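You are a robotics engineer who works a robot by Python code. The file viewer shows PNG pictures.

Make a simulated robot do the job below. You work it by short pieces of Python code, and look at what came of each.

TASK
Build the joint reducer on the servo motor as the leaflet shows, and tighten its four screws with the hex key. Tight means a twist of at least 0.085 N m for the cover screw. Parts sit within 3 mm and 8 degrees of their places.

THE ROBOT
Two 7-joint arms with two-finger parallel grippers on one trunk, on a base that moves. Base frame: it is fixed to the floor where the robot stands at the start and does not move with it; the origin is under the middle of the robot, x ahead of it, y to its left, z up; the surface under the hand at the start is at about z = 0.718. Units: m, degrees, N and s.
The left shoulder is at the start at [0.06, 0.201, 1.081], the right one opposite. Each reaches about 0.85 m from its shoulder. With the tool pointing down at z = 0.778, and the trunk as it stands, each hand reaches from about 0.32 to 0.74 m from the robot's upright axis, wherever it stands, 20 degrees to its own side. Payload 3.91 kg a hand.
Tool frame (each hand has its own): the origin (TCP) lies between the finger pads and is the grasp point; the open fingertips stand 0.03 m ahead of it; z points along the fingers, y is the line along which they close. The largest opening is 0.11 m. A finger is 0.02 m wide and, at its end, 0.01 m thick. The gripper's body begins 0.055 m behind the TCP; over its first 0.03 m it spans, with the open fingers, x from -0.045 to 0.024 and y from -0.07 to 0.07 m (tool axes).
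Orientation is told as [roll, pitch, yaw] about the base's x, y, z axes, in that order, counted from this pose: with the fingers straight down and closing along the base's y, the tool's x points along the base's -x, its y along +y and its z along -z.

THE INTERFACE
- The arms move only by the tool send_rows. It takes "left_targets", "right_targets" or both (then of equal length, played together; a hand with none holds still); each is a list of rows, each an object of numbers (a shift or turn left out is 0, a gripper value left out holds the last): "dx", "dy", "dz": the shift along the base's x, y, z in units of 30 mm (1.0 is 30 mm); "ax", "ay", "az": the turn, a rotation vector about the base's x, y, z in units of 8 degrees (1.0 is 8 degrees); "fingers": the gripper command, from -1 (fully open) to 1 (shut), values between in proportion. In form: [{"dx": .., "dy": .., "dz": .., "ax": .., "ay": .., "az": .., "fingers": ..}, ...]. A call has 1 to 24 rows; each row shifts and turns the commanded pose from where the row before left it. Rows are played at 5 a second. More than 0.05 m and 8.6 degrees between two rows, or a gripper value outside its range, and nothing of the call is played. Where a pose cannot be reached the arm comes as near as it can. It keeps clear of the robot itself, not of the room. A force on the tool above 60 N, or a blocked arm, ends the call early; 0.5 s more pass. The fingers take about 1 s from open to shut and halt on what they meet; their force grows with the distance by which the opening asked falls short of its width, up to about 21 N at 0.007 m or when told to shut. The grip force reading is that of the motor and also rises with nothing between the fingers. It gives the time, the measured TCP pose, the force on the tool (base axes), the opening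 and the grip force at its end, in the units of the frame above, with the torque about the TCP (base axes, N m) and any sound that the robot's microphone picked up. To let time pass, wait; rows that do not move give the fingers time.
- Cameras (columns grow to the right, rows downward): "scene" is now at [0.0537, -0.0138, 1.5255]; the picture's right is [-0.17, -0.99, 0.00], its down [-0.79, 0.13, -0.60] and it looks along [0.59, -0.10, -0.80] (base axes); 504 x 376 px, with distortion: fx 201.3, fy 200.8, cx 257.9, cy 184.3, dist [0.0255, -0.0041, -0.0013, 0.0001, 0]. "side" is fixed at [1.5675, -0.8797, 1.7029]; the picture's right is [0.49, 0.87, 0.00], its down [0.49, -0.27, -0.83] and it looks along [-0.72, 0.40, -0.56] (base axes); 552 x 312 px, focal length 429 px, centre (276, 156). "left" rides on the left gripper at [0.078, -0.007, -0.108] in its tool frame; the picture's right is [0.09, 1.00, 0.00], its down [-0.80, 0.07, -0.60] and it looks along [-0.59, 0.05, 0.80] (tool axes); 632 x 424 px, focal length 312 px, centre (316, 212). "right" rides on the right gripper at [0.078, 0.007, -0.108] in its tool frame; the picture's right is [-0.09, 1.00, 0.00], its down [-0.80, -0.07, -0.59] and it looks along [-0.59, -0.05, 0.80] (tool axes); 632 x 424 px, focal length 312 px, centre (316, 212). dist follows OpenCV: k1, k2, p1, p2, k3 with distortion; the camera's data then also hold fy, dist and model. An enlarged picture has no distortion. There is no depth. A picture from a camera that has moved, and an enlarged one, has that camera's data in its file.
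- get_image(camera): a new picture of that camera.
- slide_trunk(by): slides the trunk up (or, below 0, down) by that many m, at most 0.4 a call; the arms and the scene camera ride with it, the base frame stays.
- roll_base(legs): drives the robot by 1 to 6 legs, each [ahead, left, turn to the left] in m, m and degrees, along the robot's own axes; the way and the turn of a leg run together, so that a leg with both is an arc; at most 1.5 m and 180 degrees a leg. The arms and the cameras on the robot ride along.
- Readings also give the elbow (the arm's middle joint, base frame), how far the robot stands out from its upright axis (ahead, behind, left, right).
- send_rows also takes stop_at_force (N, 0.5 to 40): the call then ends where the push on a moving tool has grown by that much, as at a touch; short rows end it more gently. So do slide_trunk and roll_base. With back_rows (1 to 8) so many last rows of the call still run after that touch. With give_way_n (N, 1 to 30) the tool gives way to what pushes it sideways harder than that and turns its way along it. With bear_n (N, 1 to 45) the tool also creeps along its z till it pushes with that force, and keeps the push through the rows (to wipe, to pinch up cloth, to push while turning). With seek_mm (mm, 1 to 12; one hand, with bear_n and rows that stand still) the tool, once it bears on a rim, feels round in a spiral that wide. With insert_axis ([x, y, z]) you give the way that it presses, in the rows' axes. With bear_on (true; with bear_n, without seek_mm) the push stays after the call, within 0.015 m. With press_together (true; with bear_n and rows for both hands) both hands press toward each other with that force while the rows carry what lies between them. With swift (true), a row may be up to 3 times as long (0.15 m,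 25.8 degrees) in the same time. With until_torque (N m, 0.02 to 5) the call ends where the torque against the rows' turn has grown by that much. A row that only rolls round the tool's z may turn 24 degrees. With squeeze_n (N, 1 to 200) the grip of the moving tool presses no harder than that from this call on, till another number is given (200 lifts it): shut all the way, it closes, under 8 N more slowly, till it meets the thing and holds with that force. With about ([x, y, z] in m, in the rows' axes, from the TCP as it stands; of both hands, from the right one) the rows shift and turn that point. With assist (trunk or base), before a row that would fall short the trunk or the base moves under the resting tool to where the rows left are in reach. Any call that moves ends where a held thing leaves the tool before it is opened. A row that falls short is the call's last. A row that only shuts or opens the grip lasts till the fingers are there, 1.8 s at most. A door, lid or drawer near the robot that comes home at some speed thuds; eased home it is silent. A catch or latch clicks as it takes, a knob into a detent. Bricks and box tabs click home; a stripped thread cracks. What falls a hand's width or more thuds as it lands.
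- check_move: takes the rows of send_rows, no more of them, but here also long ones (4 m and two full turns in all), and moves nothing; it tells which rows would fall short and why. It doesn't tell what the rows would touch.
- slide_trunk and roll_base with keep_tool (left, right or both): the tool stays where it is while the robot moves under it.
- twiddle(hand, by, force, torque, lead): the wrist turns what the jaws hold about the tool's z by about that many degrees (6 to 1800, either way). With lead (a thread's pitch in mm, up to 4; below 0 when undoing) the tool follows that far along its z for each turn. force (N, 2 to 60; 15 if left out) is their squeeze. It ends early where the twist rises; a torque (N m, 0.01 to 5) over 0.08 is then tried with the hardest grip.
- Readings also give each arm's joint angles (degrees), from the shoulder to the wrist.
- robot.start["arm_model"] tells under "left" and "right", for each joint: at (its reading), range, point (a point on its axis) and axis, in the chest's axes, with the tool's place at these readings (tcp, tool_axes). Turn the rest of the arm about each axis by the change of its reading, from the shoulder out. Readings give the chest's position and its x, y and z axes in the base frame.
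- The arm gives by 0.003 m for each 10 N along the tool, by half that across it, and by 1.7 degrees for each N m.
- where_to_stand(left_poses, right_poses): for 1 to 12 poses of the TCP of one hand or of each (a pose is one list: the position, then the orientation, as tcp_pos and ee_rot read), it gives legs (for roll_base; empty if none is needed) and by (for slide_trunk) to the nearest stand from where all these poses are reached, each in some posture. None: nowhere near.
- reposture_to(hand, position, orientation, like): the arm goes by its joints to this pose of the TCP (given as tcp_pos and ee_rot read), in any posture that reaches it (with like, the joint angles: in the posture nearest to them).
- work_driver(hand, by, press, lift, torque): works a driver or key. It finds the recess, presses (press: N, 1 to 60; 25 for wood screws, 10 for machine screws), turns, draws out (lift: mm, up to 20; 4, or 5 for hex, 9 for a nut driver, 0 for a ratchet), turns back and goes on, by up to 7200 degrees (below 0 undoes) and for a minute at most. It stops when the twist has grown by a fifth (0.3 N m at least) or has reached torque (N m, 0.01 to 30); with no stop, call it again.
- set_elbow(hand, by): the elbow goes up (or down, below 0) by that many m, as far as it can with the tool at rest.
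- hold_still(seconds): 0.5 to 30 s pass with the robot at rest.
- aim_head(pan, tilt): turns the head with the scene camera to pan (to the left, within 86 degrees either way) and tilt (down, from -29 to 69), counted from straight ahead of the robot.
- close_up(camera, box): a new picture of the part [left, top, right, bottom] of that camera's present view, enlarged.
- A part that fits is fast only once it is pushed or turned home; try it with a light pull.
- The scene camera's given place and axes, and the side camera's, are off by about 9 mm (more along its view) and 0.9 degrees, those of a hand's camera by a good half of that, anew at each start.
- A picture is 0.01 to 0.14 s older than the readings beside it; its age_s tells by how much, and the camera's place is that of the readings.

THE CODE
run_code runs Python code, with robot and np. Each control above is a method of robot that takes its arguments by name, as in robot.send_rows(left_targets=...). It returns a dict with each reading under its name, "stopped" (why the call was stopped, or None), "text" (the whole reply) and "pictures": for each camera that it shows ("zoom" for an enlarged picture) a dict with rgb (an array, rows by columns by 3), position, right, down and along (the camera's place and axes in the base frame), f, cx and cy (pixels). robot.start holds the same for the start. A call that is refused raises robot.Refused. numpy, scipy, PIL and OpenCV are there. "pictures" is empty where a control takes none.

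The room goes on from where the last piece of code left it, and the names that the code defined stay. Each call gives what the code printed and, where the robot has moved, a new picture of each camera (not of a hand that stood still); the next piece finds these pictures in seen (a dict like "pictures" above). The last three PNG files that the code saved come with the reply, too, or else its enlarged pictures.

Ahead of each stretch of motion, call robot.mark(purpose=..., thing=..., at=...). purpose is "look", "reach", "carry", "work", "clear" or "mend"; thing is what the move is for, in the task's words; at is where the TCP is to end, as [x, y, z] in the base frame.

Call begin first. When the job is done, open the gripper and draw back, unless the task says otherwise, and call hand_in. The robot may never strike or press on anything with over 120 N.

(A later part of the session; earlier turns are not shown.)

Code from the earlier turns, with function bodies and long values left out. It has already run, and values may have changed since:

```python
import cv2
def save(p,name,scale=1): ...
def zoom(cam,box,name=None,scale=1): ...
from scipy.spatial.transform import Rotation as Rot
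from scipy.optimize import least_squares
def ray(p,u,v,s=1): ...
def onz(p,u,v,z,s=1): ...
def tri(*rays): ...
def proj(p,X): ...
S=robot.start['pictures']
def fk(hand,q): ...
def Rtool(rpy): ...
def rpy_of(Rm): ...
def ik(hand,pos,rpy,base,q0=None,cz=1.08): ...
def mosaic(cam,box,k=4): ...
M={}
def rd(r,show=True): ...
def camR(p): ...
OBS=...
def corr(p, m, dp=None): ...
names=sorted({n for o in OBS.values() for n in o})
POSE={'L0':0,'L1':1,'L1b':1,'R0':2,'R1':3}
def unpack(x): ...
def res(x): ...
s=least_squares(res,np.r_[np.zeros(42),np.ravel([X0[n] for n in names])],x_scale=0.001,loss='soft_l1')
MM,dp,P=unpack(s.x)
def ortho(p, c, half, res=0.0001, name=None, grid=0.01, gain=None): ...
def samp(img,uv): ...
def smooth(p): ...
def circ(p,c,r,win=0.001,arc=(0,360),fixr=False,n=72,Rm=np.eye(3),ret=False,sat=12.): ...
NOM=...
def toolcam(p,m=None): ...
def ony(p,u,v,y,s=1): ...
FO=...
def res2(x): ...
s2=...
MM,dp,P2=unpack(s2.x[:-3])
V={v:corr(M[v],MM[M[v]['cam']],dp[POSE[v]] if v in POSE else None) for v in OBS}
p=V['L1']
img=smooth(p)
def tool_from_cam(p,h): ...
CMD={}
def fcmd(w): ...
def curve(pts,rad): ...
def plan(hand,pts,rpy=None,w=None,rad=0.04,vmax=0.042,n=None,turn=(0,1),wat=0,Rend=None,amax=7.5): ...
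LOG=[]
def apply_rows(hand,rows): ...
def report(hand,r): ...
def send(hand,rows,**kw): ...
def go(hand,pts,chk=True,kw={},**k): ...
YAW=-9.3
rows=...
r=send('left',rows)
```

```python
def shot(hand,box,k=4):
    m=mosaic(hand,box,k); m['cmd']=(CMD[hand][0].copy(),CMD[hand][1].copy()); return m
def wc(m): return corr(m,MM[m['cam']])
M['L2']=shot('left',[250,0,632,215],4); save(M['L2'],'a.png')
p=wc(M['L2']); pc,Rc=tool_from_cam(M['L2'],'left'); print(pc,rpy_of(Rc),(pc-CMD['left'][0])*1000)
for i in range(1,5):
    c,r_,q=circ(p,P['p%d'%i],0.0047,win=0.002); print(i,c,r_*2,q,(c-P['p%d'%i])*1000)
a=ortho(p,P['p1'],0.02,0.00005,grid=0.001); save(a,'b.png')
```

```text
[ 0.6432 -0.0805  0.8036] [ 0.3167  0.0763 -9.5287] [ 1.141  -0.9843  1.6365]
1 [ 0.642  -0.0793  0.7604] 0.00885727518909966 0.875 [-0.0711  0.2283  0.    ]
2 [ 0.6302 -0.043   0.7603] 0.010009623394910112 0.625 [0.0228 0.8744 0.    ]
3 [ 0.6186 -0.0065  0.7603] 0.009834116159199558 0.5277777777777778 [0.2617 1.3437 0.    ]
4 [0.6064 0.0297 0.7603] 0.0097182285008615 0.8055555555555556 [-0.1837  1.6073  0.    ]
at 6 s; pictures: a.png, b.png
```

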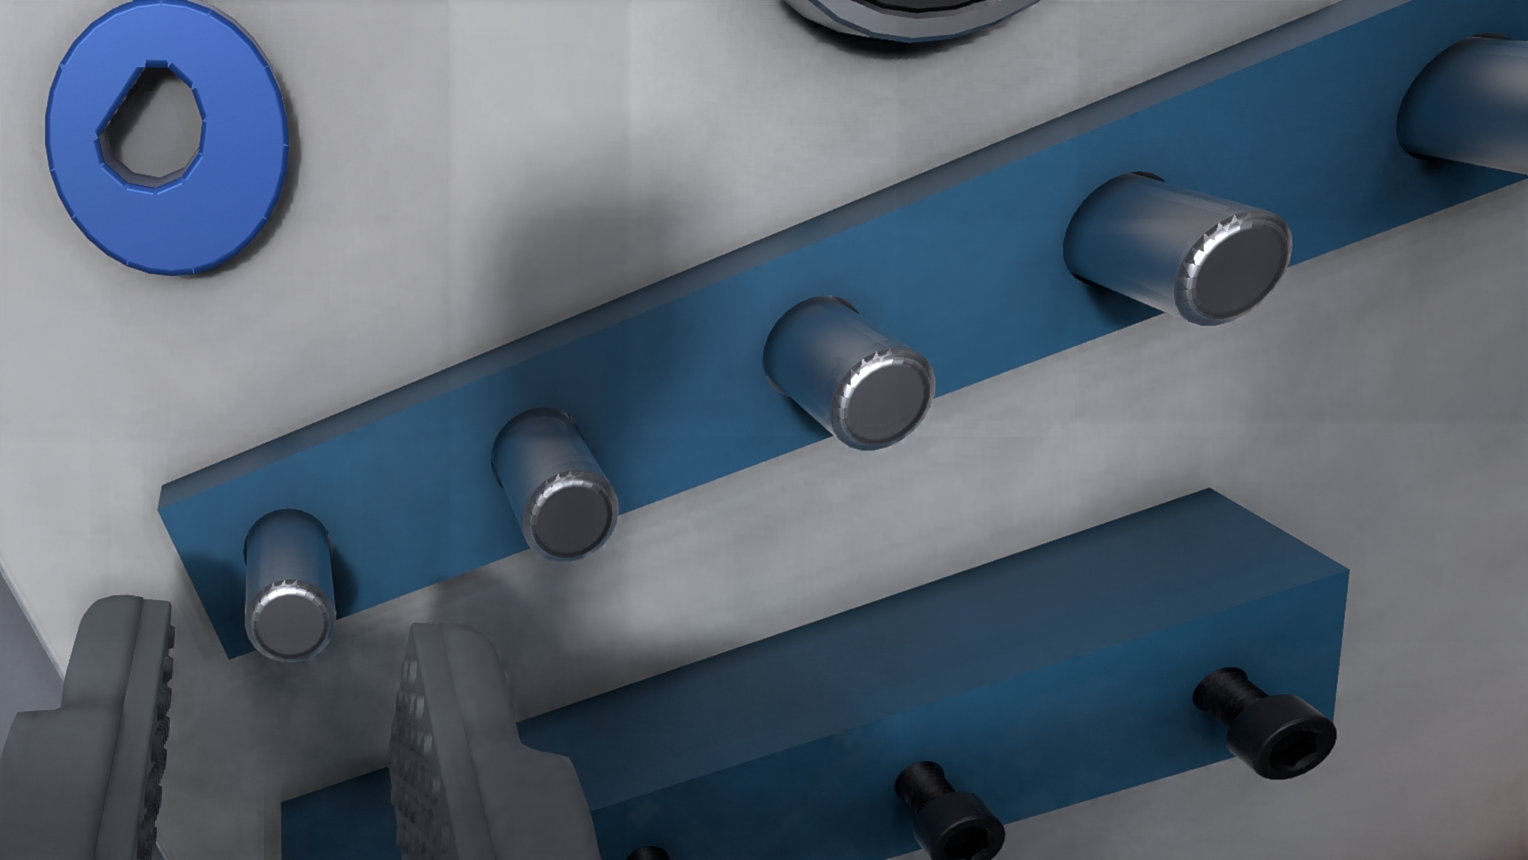

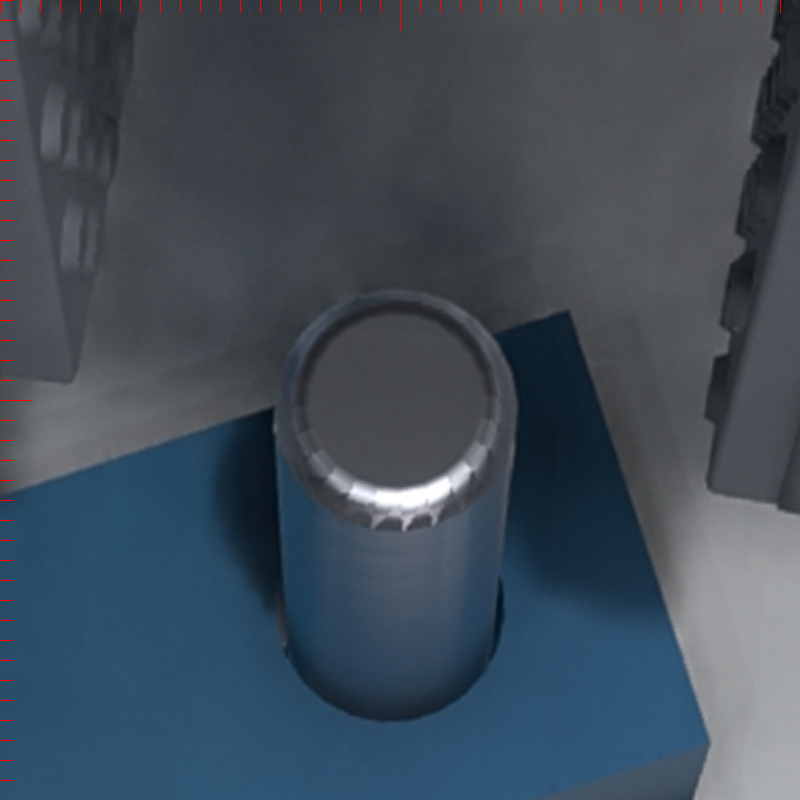

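```python
def pnp(p,X,U,st=0.002,sr=0.15,spx=1.0):
    def mk(x):
        Rn=Rot.from_rotvec(x[3:]).as_matrix()@camR(p); q=dict(p); q.update(position=np.array(p['position'])+x[:3],right=Rn[:,0],down=Rn[:,1],along=Rn[:,2]); return q
    f=lambda x:np.r_[(proj(mk(x),X)-U).ravel()/spx,x[:3]/st,x[3:]/np.radians(sr)]
    s=least_squares(f,np.zeros(6),x_scale=0.001,loss='soft_l1'); return mk(s.x),s.x,(proj(mk(s.x),X)-U)
def tool_of(q):
    tc=toolcam(q); Rt=camR(q)@camR(tc).T; return np.array(q['position'])-Rt@tc['position'],Rt
def inview(p,X,m=30):
    u=proj(p,X); H_,W_=p['rgb'].shape[:2]; return m<u[0]<W_-m and m<u[1]<H_-m
def locate(m,feats,win=0.002,qmin=0.45,verbose=True,p=None,sr=0.15):
    p0=wc(m); p=p or p0; smooth(p); p0['_sm']=p['_sm']
    for it in range(2):
        X=[];U=[];used=[]
        for n,(c0,r0,fx) in feats.items():
            if not inview(p,c0): continue
            c,r_,q=circ(p,c0,r0,win=win if it==0 else 0.0005,fixr=fx and it==0)
            if q>=qmin: X.append(c0);U.append(proj(p,c));used.append(n)
        p,x,e=pnp(p0,np.array(X),np.array(U),sr=sr)
    tp,Rt=tool_of(p)
    if verbose: print('located by',used,'rms px %.2f'%np.sqrt((e**2).mean()),'shift',(x[:3]*1000).round(2),np.degrees(x[3:]).round(2),'tool',tp.round(5),rpy_of(Rt).round(2),'tool-cmd',((tp-m['cmd'][0])*1000).round(2))
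    return p,tp,Rt
X=[P['p%d'%i] for i in range(1,5)]; U=[proj(p,circ(p,x,0.0047,win=0.002)[0]) for x in X]
X+= [P['k3'],P['k4']]; U+=[np.array([970,840.]),np.array([1299,746.])]
q,x,e=pnp(p,np.array(X),np.array(U)); print(x[:3]*1000,np.degrees(x[3:]),e.round(1)); tp,Rt=tool_of(q); print(tp,rpy_of(Rt),(tp-CMD['left'][0])*1000)
q,x,e=pnp(p,np.array(X[:4]),np.array(U[:4])); print(x[:3]*1000,np.degrees(x[3:]),e.round(1)); tp,Rt=tool_of(q); print(tp,rpy_of(Rt),(tp-CMD['left'][0])*1000)
tc=toolcam(M['L2']); print(ony(tc,171,601,-0.01425),ony(tc,412,623,0.01425),ony(tc,389,770,0.01425))
```

```text
[ 0.4162 -0.4638 -1.314 ] [-0.0315 -0.0394 -0.0746] [[ 3.1  1. ]
 [ 0.4 -0.4]
 [-0.2 -3.6]
 [-0.1 -1.2]
 [-0.8  3.6]
 [-0.4  1. ]]
[ 0.6437 -0.0811  0.8024] [ 0.2922  0.0323 -9.6033] [ 1.6269 -1.6066  0.3768]
[ 0.7468 -0.45   -1.6825] [-0.025  -0.0071  0.1033] [[ 1.   0.8]
 [-0.7 -0.1]
 [-0.5 -2.7]
 [ 0.3  0.5]]
[ 0.644  -0.0809  0.802 ] [ 0.2932  0.0652 -9.4254] [ 1.9072 -1.3442 -0.0351]
[ 0.0138 -0.0143  0.0211] [0.0105 0.0143 0.0278] [-0.0088  0.0143  0.0252]
at 6 s; pictures: none, as the robot has not moved
```

```python
OFFR=np.array([0.0017,-0.0014,0.0002])   # true tool minus commanded, at the rack
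tgt=np.r_[P['p1'][:2],0.7764]-OFFR
rows=plan('left',[np.r_[tgt[:2],0.794],tgt],rad=0.004,n=5)+[dict(fingers=1.0)]
r=send('left',rows)
M['L3']=shot('left',[250,80,460,250],6); save(M['L3'],'a.png')
```

```text
t=7.9 left cmd [ 0.6404 -0.0781  0.7762] tcp-cmd [-0.3 -1.  -0.8]  rot [0.3, 0.2, -9.5] F [0.6, -1.7, -0.1] T [-0.04, -0.02, -0.01] open 0.0106 20.6 | stopped: None
    ["left joints allow a turn about the tool's z of: [220.0, -230.0]"]
at 8 s; pictures: scene, left, side, a.png
```

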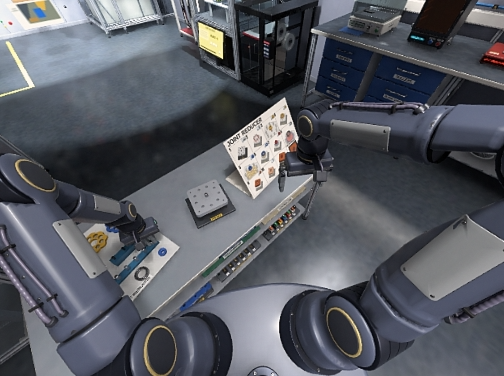

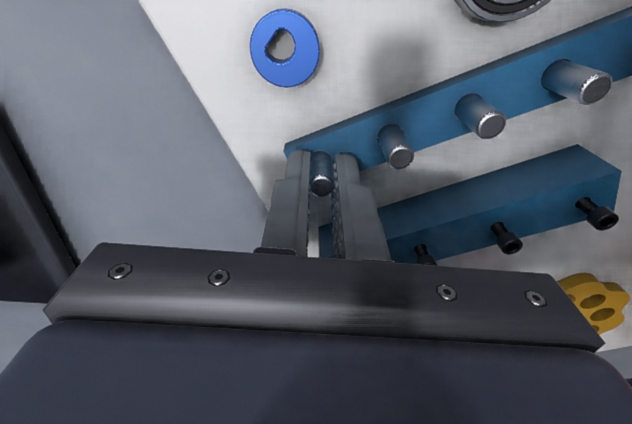

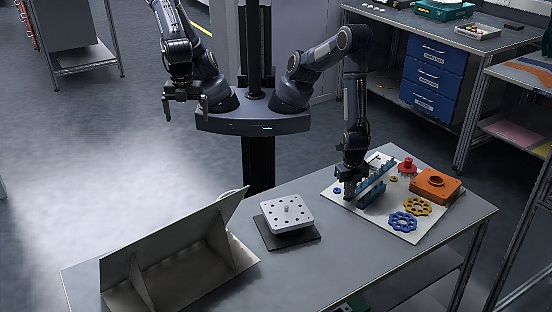

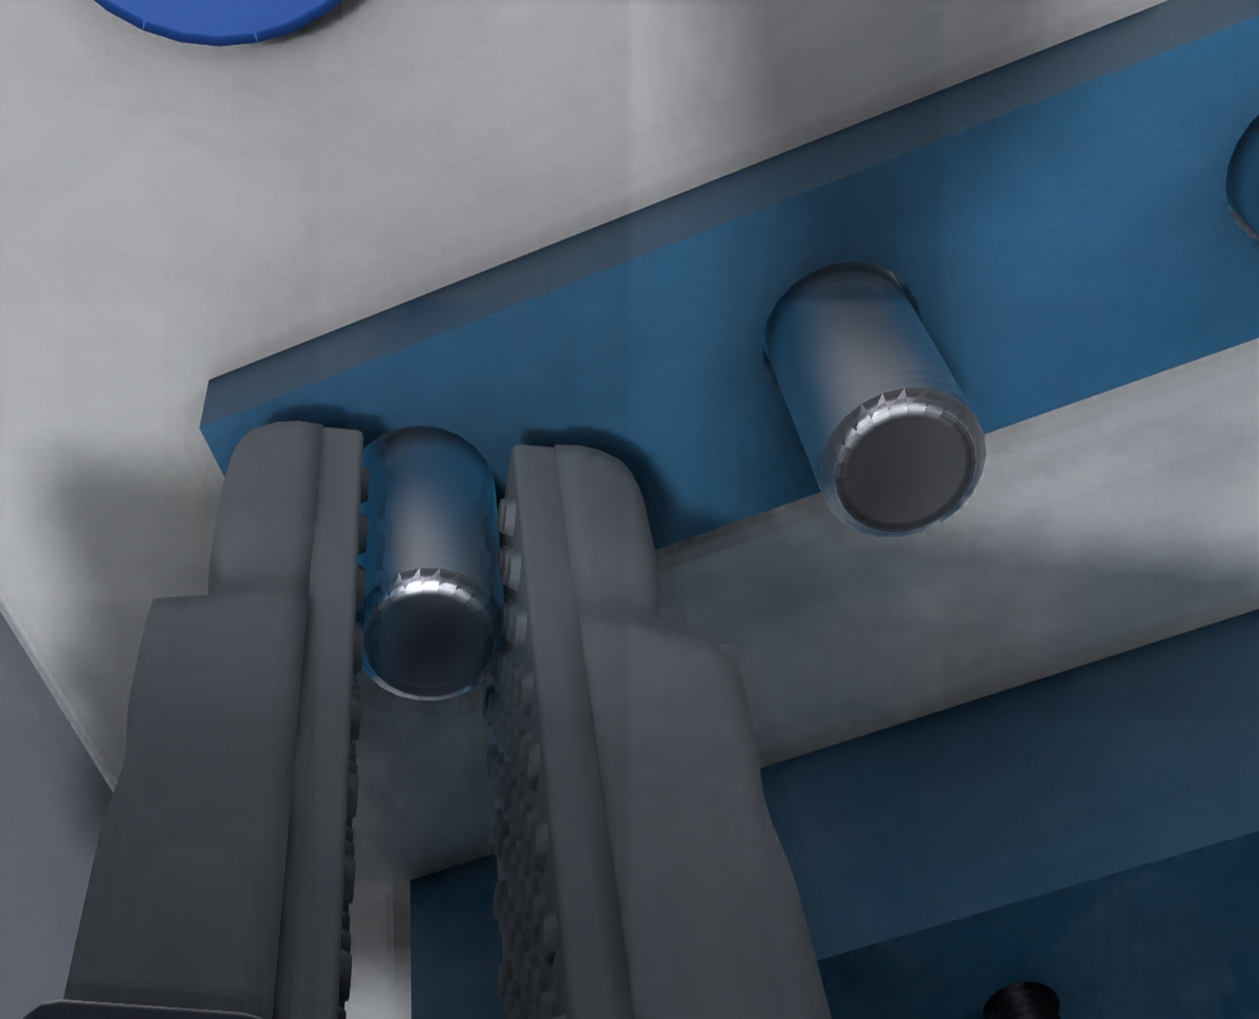

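```python
Hh=np.array([P['h%d'%i] for i in range(9)]); C=Hh.mean(0); ZP=C[2]
ang=np.unwrap(np.arctan2(*(Hh-C).T[[1,0]])); A0=np.degrees(np.mean(ang-np.radians(40)*np.arange(9))); RH=np.linalg.norm(Hh-C,axis=1).mean(); print(C,A0,RH)
def pol(r_,a,z=None): return np.array([C[0]+r_*np.cos(np.radians(A0+a)),C[1]+r_*np.sin(np.radians(A0+a)),ZP if z is None else z])
HOLE=[pol(RH,40*i) for i in range(9)]; RS=0.054*2**.5*RH/0.052; SCR=[pol(RS,45+90*i) for i in range(4)]
print([(np.linalg.norm(SCR[i]-P['s%d'%i])*1000).round(2) for i in range(4)])
FE={**{'h%d'%i:(HOLE[i],0.00625,True) for i in range(9)},**{'s%d'%i:(SCR[i],0.00315,True) for i in range(4)}}
OFFM=np.array([0.0012,-0.0005,0.0])
hi=4
tgt=np.r_[HOLE[hi][:2],0.8513]-OFFM
robot.mark(purpose='carry',thing='pin 1',at=[*HOLE[hi][:2],0.837])
c0=CMD['left'][0]
r=go('left',[[c0[0],c0[1],0.90],[tgt[0],tgt[1],0.895],tgt],rad=[0.085,0.03,0])
M['L4']=shot('left',[170,0,480,250],4); save(M['L4'],'a.png')
p,tp,Rt=locate(M['L4'],FE)
```

```text
[ 0.6601 -0.3475  0.7959] 170.70533912058892 0.052193563383690446
[np.float64(0.08), np.float64(0.2), np.float64(0.31), np.float64(0.16)]
t=11.4 left cmd [ 0.7044 -0.3726  0.8513] tcp-cmd [-2.8 -0.  -0.9]  rot [0.2, 0.0, -9.6] F [0.6, 0.9, 0.1] T [0.0, 0.01, 0.0] open 0.0106 21.5 | stopped: None
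    ["left joints allow a turn about the tool's z of: [220.0, -160.0]"]
located by ['h2', 'h3', 'h4', 'h5', 'h6', 's1', 's2'] rms px 0.25 shift [ 2.02 -0.86  1.67] [ 0.04 -0.01 -0.04] tool [ 0.7042 -0.3733  0.8516] [ 0.12  0.06 -9.48] tool-cmd [-0.19 -0.7   0.31]
at 11 s; pictures: scene, left, side, a.png
```

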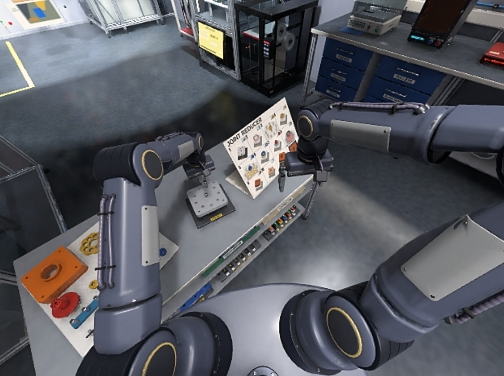

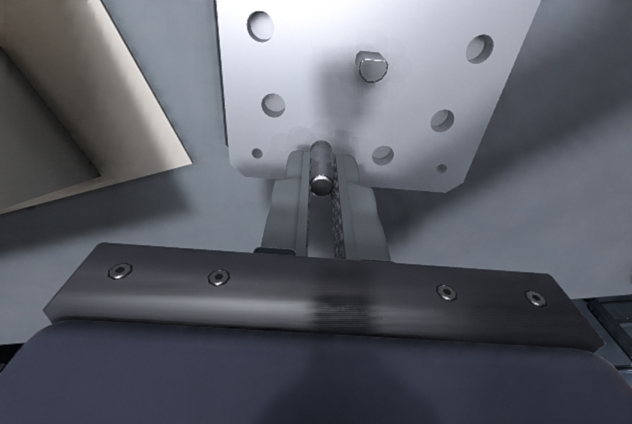

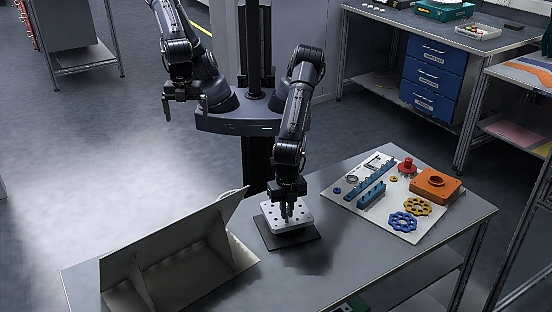

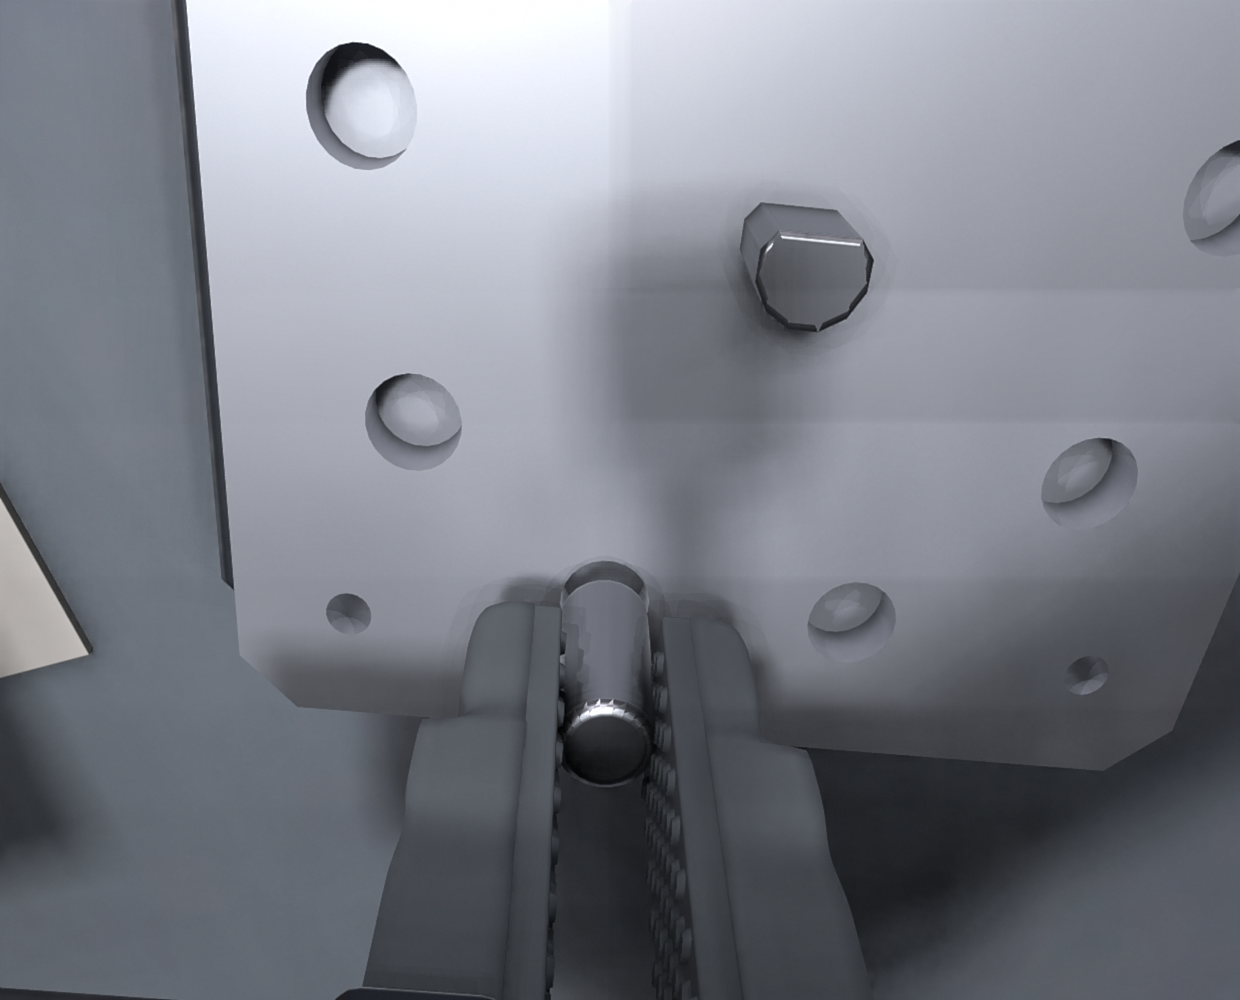

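```python
def draw_circ(im,p,c,r,col=(255,0,0),s=1,Rm=np.eye(3),off=(0,0),n=36):
    th=np.linspace(0,2*np.pi,n,endpoint=False); X=np.array(c)+r*np.stack([np.cos(th),np.sin(th),0*th],1)@Rm.T
    for u in proj(p,X):
        u=(u-off+.5)*s-.5; cv2.circle(im,(int(round(u[0])),int(round(u[1]))),1,col,-1)
def crop(p,X,half,s,circs=(),gain=0.8,pts=()):
    u=proj(p,X); M_=np.array([[s,0,-(u[0]-half)*s+0.5*s-0.5],[0,s,-(u[1]-half)*s+0.5*s-0.5]]); n=int(2*half*s)
    im=cv2.warpAffine(p['rgb'],M_,(n,n),flags=cv2.INTER_CUBIC); im=np.ascontiguousarray((255*(im/255.)**gain).astype(np.uint8))
    for cc in circs: draw_circ(im,p,cc[0],cc[1],cc[2] if len(cc)>2 else (255,0,0),s,cc[3] if len(cc)>3 else np.eye(3),off=u-half)
    for X_ in pts:
        w=(proj(p,X_)-(u-half)+.5)*s-.5; cv2.circle(im,(int(round(w[0])),int(round(w[1]))),2,(255,0,255),-1)
    return im
def shot_r(box=[480,105,632,240],k=6):
    m=mosaic('right',box,k); m['cmd']=(CMD['right'][0].copy(),CMD['right'][1].copy()); return m
def shot_s(box=[241,180,333,232]):
    m=mosaic('side',box,6); return corr(m,MM['side'])
mr=shot_r(); pr,_,_=locate(mr,FE); ps=shot_s()
top=tp+Rt@[0,0,0.016]
c,r_,q=circ(p,top,0.0045,win=0.0015); print('top',c,r_*2,q,'in tool',Rt.T@(c-tp)*1000)
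c,r_,q=circ(p,top-[0,0,0.0012],0.006,win=0.0015,fixr=True,arc=(-100,80)); print('top rim',c,r_*2,q,'in tool',Rt.T@(c-tp)*1000)
cs=[(top,0.0048),(top-[0,0,0.030],0.006,(0,255,0)),(HOLE[hi],0.00625,(0,0,255))]
save(np.hstack([crop(p,top-[0,0,.02],140,2.5,cs),crop(pr,top-[0,0,.02],100,3.5,cs),crop(ps,top-[0,0,.02],70,5,cs)]),'a.png')
```

```text
located by ['h0', 'h1', 'h2', 'h3', 'h4', 'h5', 'h6', 'h7', 'h8', 's0', 's1', 's2', 's3'] rms px 0.16 shift [ 1.21 -0.47 -0.31] [ 0.03 -0.01 -0.06] tool [ 0.343  -0.5432  1.059 ] [  0.06   0.05 -30.3 ] tool-cmd [ 1.09 -1.44  0.93]
top [ 0.7055 -0.3732  0.8356] 0.009659481594620567 0.6111111111111112 in tool [-1.2976  0.212  15.9992]
top rim [ 0.7051 -0.3731  0.8344] 0.012 0.375 in tool [-0.8636  0.2601 17.1997]
at 11 s; pictures: none, as the robot has not moved
```

View /workdir/runs/start0/a.png

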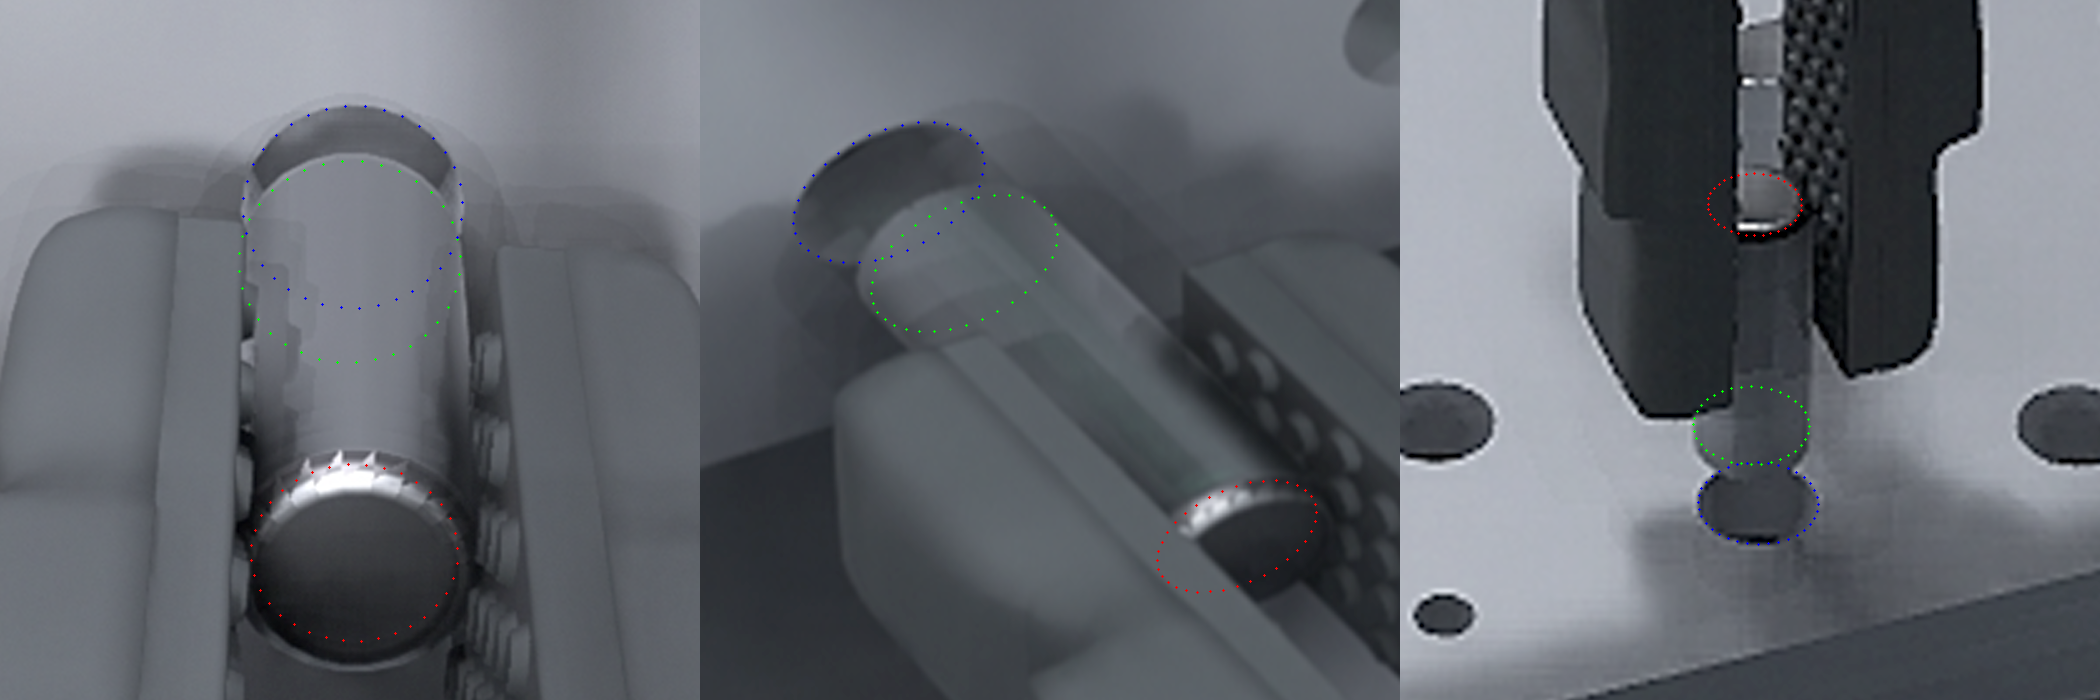

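```python
def facing(p,c,half,far=False):
    d=(p['position']-c)[:2]; a=np.degrees(np.arctan2(d[1],d[0]))+(180 if far else 0); return (a-half,a+half)
def circ2(views,c,r,arcs=None,win=0.0015,it=3,verbose=True):
    c=np.array(c,float)
    for k in range(it):
        rays=[];qs=[]
        for j,p_ in enumerate(views):
            arc=(0,360) if arcs is None or arcs[j] is None else arcs[j]
            cc,_,q=circ(p_,c,r,win=win if k==0 else 0.0004,fixr=True,arc=arc,sat=5.); d=cc-p_['position']; rays.append((p_['position'],d/np.linalg.norm(d))); qs.append(round(q,2))
        c,e=tri(*rays)
    if verbose: print('circ2',c.round(5),'miss mm',np.round(np.array(e)*1000,2),qs)
    return c
t_=circ2([p,pr],top+[0.0005,0,0.0013],0.0048,arcs=[None,(20,200)],win=0.0006)
b_=circ2([p,pr],top+[0.0005,0,-0.0315],0.006,arcs=[facing(p,top,65),facing(pr,top,75)],win=0.001)
print('top in tool',Rt.T@(t_-tp)*1000,'bottom in tool',Rt.T@(b_-tp)*1000,'bottom-hole',(b_-HOLE[hi])*1000)
cs=[(t_,0.0048),(b_,0.006,(0,255,0)),(HOLE[hi],0.00625,(0,0,255))]
save(np.hstack([crop(p,top-[0,0,.02],140,2,cs),crop(pr,top-[0,0,.02],100,2.8,cs),crop(ps,top-[0,0,.02],70,4,cs)]),'b.png')
```

```text
circ2 [ 0.7053 -0.3735  0.8363] miss mm [0.3 0.3] [0.6, 0.54]
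circ2 [ 0.7046 -0.3732  0.8038] miss mm [0.03 0.03] [0.9, 0.85]
top in tool [-1.1244 -0.0437 15.3209] bottom in tool [-0.4008  0.0209 47.8552] bottom-hole [-1.0225 -0.1424  7.8705]
at 11 s; pictures: b.png
```

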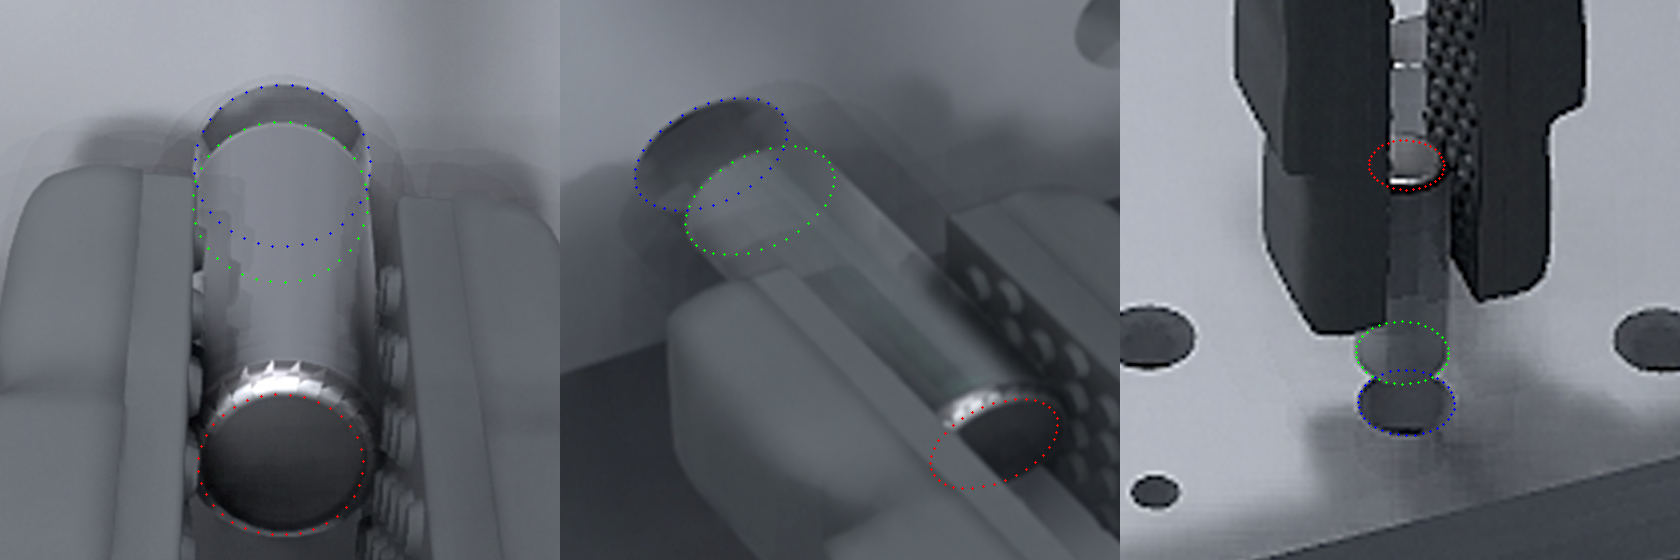

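```python
e=HOLE[hi]-b_; c0=CMD['left'][0].copy()
dz=-(b_[2]-0.0012-ZP+0.0098+0.001)
rows=plan('left',[c0+[e[0],e[1],-0.002],c0+[e[0],e[1],dz]],rad=0.001,n=6)+[dict(),dict()]
r=send('left',rows,stop_at_force=10)
m=shot('left',[170,0,480,250],4); p,tp,Rt=locate(m,FE); save(crop(p,HOLE[hi],200,2),'a.png')
c,r_,q=circ(p,tp+Rt@[0,0,0.0147],0.0048,win=0.001); print('top',c,r_*2,q,'in tool',Rt.T@(c-tp)*1000,(c-HOLE[hi])*1000)
```

```text
t=13.0 left cmd [ 0.7055 -0.3724  0.8338] tcp-cmd [-3.   0.7  8. ]  rot [0.2, 0.5, -9.6] F [-3.1, 0.8, -1.0] T [0.03, 0.14, 0.0] open 0.0106 21.1 | stopped: stopped in row 5 (left hand): the force on the tool changed by as much as was asked; the commanded pose now lies on the row's line, as far along as the tool got
    ["left joints allow a turn about the tool's z of: [220.0, -160.0]", "stopped in row 5 (left hand): the force on the tool changed by as much as was asked; the commanded pose now lies on the row's line, as far along as the tool got"]
located by ['h2', 'h3', 'h4', 'h5', 'h6', 's1', 's2'] rms px 0.20 shift [ 1.84 -1.71  0.57] [ 0.01  0.   -0.01] tool [ 0.7059 -0.3736  0.8421] [ 0.26  0.34 -9.49] tool-cmd [ 0.42 -1.17  8.32]
top [ 0.7059 -0.3734  0.8274] 0.010262543510189168 0.5694444444444444 in tool [-0.0883  0.1006 14.6999] [ 0.2724 -0.3646 31.5595]
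at 13 s; pictures: scene, left, side, a.png
```

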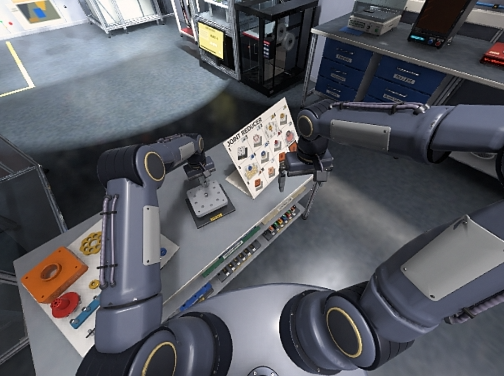

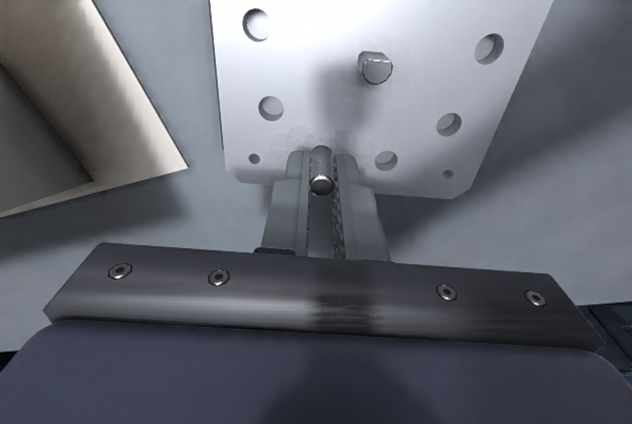

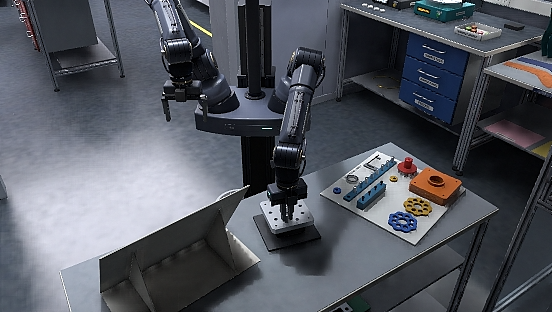

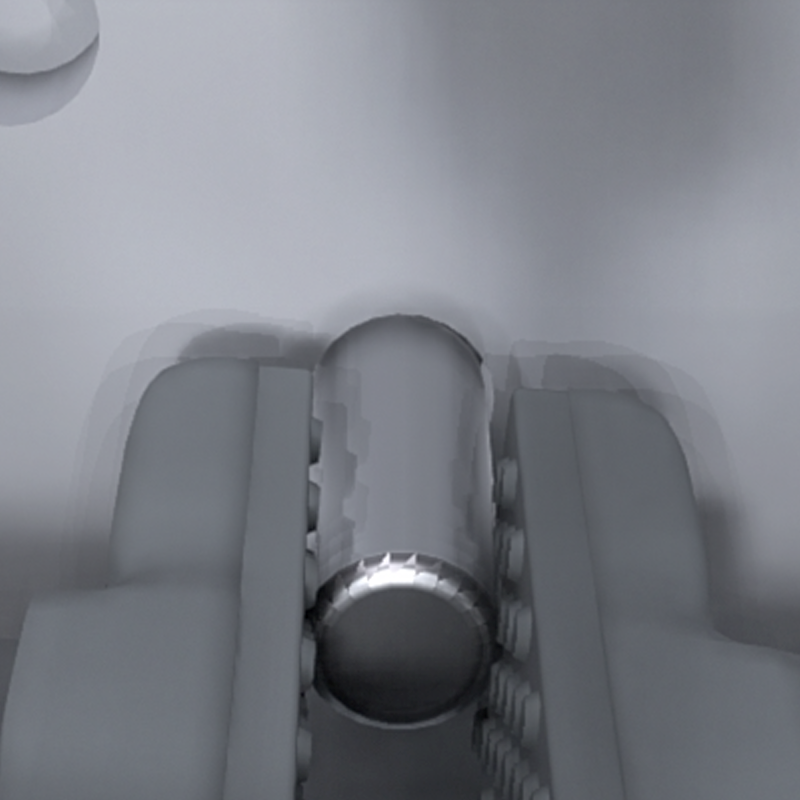

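```python
CMD['left'][0][2]=tp[2]-0.0003
c0=CMD['left'][0].copy()
rows=plan('left',[c0+[-0.0006,0.0002,-0.001],c0+[-0.0006,0.0002,-0.0085]],rad=0.0005,n=5)+[dict(),dict(),dict()]
r=send('left',rows,stop_at_force=18)
m=shot('left',[170,0,480,250],4); p,tp,Rt=locate(m,FE); save(crop(p,HOLE[hi],200,2),'a.png')
c,r_,q=circ(p,tp+Rt@[0,0,0.0147],0.0048,win=0.001); print('top',c,r_*2,q,'in tool',Rt.T@(c-tp)*1000,(c-HOLE[hi])*1000)
```

```text
t=15.3 left cmd [ 0.7049 -0.3722  0.8333] tcp-cmd [-2.2  1.   2.1]  rot [0.0, 0.0, -9.5] F [-0.1, -2.1, -0.3] T [-0.07, -0.01, 0.02] open 0.0106 20.9 | stopped: None
    ["left joints allow a turn about the tool's z of: [220.0, -160.0]"]
located by ['h2', 'h3', 'h4', 'h5', 'h6', 's1'] rms px 0.44 shift [ 2.35 -0.73  1.49] [ 0.06 -0.    0.04] tool [ 0.7051 -0.3729  0.8359] [ 0.04 -0.07 -9.53] tool-cmd [ 0.23 -0.68  2.55]
top [ 0.7056 -0.3729  0.8212] 0.009531135507231857 0.6111111111111112 in tool [-0.5162  0.071  14.7007] [-0.01    0.1551 25.3095]
at 15 s; pictures: scene, left, side, a.png
```

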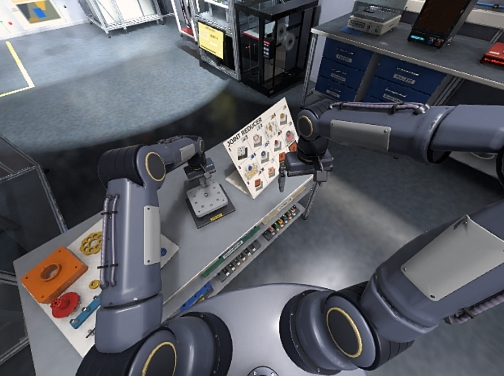

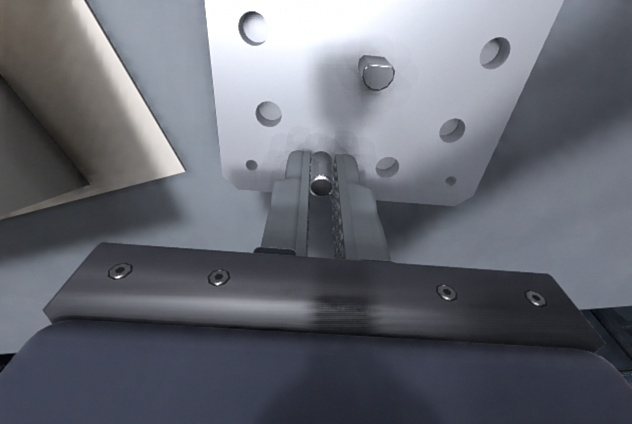

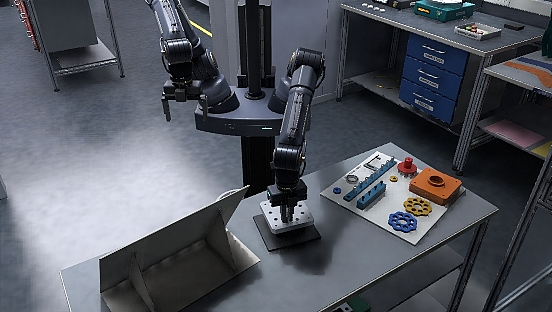

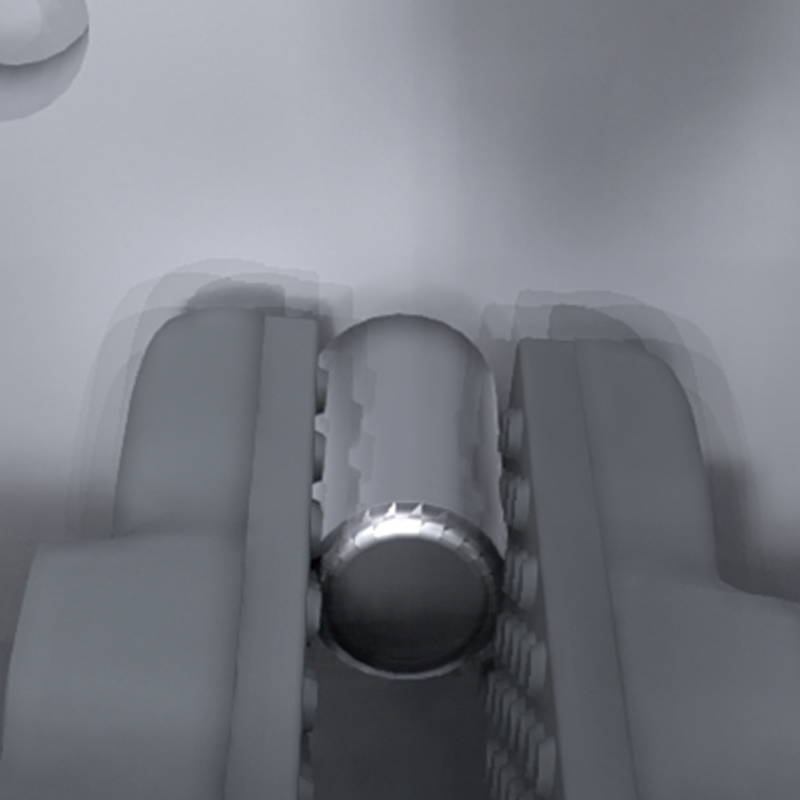

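```python
CMD['left'][0][2]=tp[2]-0.0003
c0=CMD['left'][0].copy()
robot.mark(purpose='work',thing='pin 1',at=[*HOLE[hi][:2],0.835])
rows=plan('left',[c0+[0,-0.0002,-0.004]],n=3)+[dict(),dict(),dict()]
r=send('left',rows)
m=shot('left',[170,0,480,250],4); p,tp,Rt=locate(m,FE); save(crop(p,HOLE[hi],200,2),'a.png')
c,r_,q=circ(p,tp+Rt@[0,0,0.0147],0.0048,win=0.001); print('top',c,r_*2,q,'in tool',Rt.T@(c-tp)*1000,(c-HOLE[hi])*1000)
```

```text
t=16.6 left cmd [ 0.7049 -0.3724  0.8316] tcp-cmd [-1.9  0.5  2.3]  rot [0.1, 0.1, -9.5] F [-2.3, -0.2, 8.1] T [0.04, 0.09, -0.02] open 0.0106 21.1 | stopped: None
    ["left joints allow a turn about the tool's z of: [220.0, -160.0]"]
located by ['h2', 'h3', 'h5', 'h6', 's1', 's2'] rms px 0.22 shift [ 1.24 -1.41  0.44] [0.01 0.02 0.07] tool [ 0.7056 -0.3729  0.8345] [ 0.09  0.06 -9.45] tool-cmd [ 0.7  -0.51  2.88]
top [ 0.706  -0.3729  0.8198] 0.009576584834799102 0.5972222222222222 in tool [-0.4958  0.0815 14.6996] [ 0.4105  0.1572 23.8915]
at 17 s; pictures: scene, side, a.png
```

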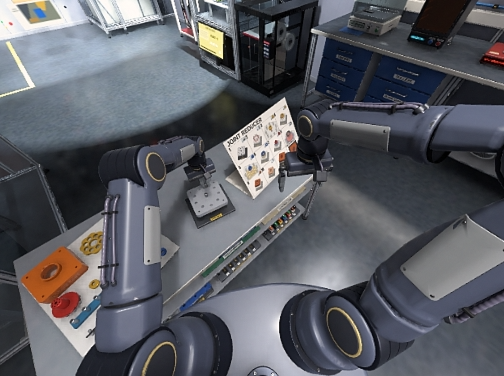

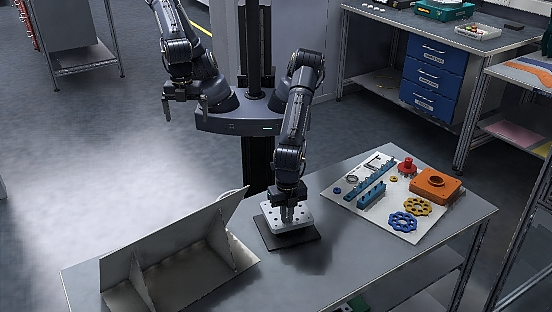

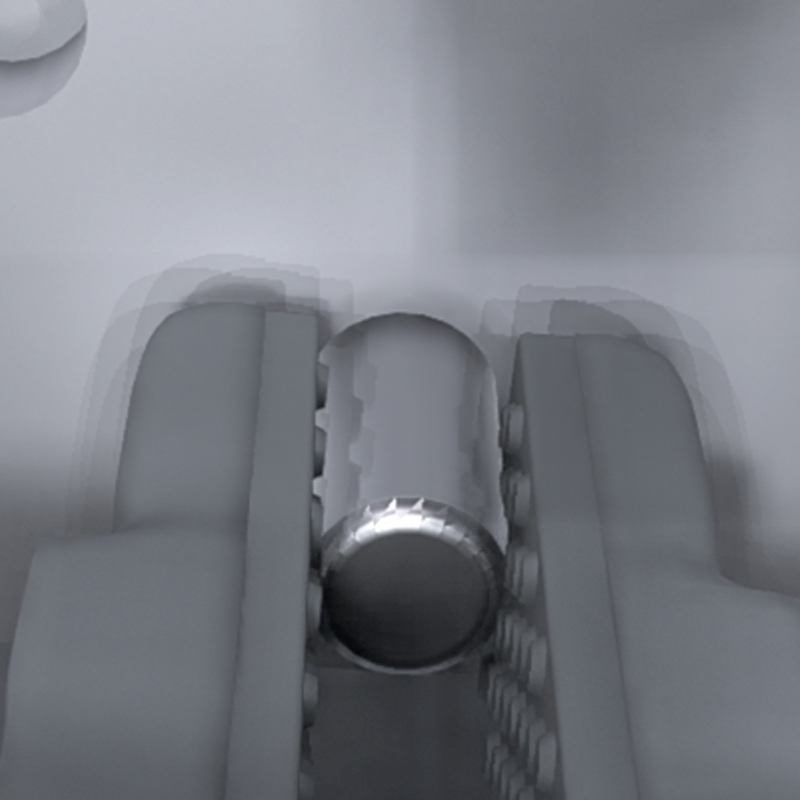

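```python
PLACED=[4]
def pin_fetch(i,hi,first_open=True):
    c0=CMD['left'][0].copy()
    robot.mark(purpose='clear',thing='pin %d'%(i-1),at=[c0[0],c0[1],0.88])
    send('left',[dict(fingers=fcmd(0.026))])
    tgt=np.r_[P['p%d'%i][:2],0.7764]-OFFR
    robot.mark(purpose='reach',thing='pin %d'%i,at=[*P['p%d'%i][:2],0.776])
    rows=plan('left',[[c0[0],c0[1],0.885],[tgt[0],tgt[1],0.875],tgt],rad=[0.03,0.06,0],vmax=0.046)
    r=send('left',rows+[dict(),dict(fingers=1.0)])
    assert 0.009<r['left_opening']<0.012 and not r['stopped']
    c0=CMD['left'][0].copy(); tgt=np.r_[HOLE[hi][:2]+AIM,0.850]
    robot.mark(purpose='carry',thing='pin %d'%i,at=[*HOLE[hi][:2],0.835])
    r=go('left',[[c0[0],c0[1],0.895],[tgt[0],tgt[1],0.895],tgt],rad=[0.085,0.028,0],vmax=0.046)
    assert not r['stopped']
def pin_meas(hi,name='a.png'):
    fe={k:v for k,v in FE.items() if not(k[0]=='h' and int(k[1]) in PLACED)}
    m=shot('left',[165,0,480,250],4); p,tp,Rt=locate(m,fe,win=0.003 )
    mr=shot_r(); pr,_,_=locate(mr,fe,verbose=False,p=corr(mr,np.zeros(6))|{k:PR0[k] for k in('position','right','down','along')},win=0.001)
    b0=tp+Rt@[-0.00045,0,0.04786]
    b=circ2([p,pr],b0,0.006,arcs=[facing(p,b0,65),facing(pr,b0,75)],win=0.001)
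    c,r_,q=circ(p,tp+Rt@[-0.0005,0,0.0147],0.0048,win=0.001)
    hh,_,qh=circ(p,HOLE[hi],0.00625,win=0.0005,fixr=True,arc=facing(p,HOLE[hi],55))
    print('bottom in tool',(Rt.T@(b-tp)*1000).round(2),'top in tool',(Rt.T@(c-tp)*1000).round(2),'bottom-hole',((b-HOLE[hi])*1000).round(2),'hole seen off',((hh-HOLE[hi])*1000).round(2),round(qh,2))
    cs=[(c,0.0048),(b,0.006,(0,255,0)),(HOLE[hi],0.00625,(0,0,255))]
    save(np.hstack([crop(p,b+[0,0,.008],150,1.5,cs),crop(pr,b+[0,0,.008],100,2.25,cs)]),name)
    return b,tp
PR0=pr; AIM=np.array([-0.0005,0.0005])
pin_fetch(2,5); b,tp=pin_meas(5)
```

```text
t=17.8 left cmd [ 0.7049 -0.3724  0.8316] tcp-cmd [-1.7  0.4  2.6]  rot [0.1, 0.2, -9.5] F [0.7, 0.0, -0.4] T [-0.04, -0.01, 0.01] open 0.0259 0.0 | stopped: None
    ["left joints allow a turn about the tool's z of: [220.0, -160.0]"]
t=22.0 left cmd [ 0.6285 -0.0425  0.7762] tcp-cmd [-2.4  0.1 -1.9]  rot [0.0, 0.2, -9.5] F [-0.1, -1.6, -0.1] T [-0.05, -0.01, 0.02] open 0.0108 21.2 | stopped: None
    ["left joints allow a turn about the tool's z of: [220.0, -230.0]"]
t=25.4 left cmd [ 0.7109 -0.3373  0.85  ] tcp-cmd [-1.5  0.8 -3.7]  rot [0.1, 0.3, -9.5] F [0.4, 0.2, 0.9] T [0.02, -0.02, 0.01] open 0.0108 20.8 | stopped: None
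    ["left joints allow a turn about the tool's z of: [220.0, -170.0]"]
located by ['h2', 'h3', 'h5', 'h6', 'h7', 's1', 's2'] rms px 0.27 shift [ 1.1  -1.5   0.18] [-0.    0.04  0.05] tool [ 0.7117 -0.3373  0.8482] [ 0.15  0.19 -9.48] tool-cmd [ 0.78  0.02 -1.76]
circ2 [ 0.7121 -0.3367  0.8016] miss mm [0.52 0.52] [0.4, 0.31]
bottom in tool [-0.43  0.55 46.59] top in tool [-1.84 -0.08 14.7 ] bottom-hole [0.66 1.13 5.76] hole seen off [-0.01  0.    0.  ] 1.0
at 25 s; pictures: scene, left, side, a.png
```

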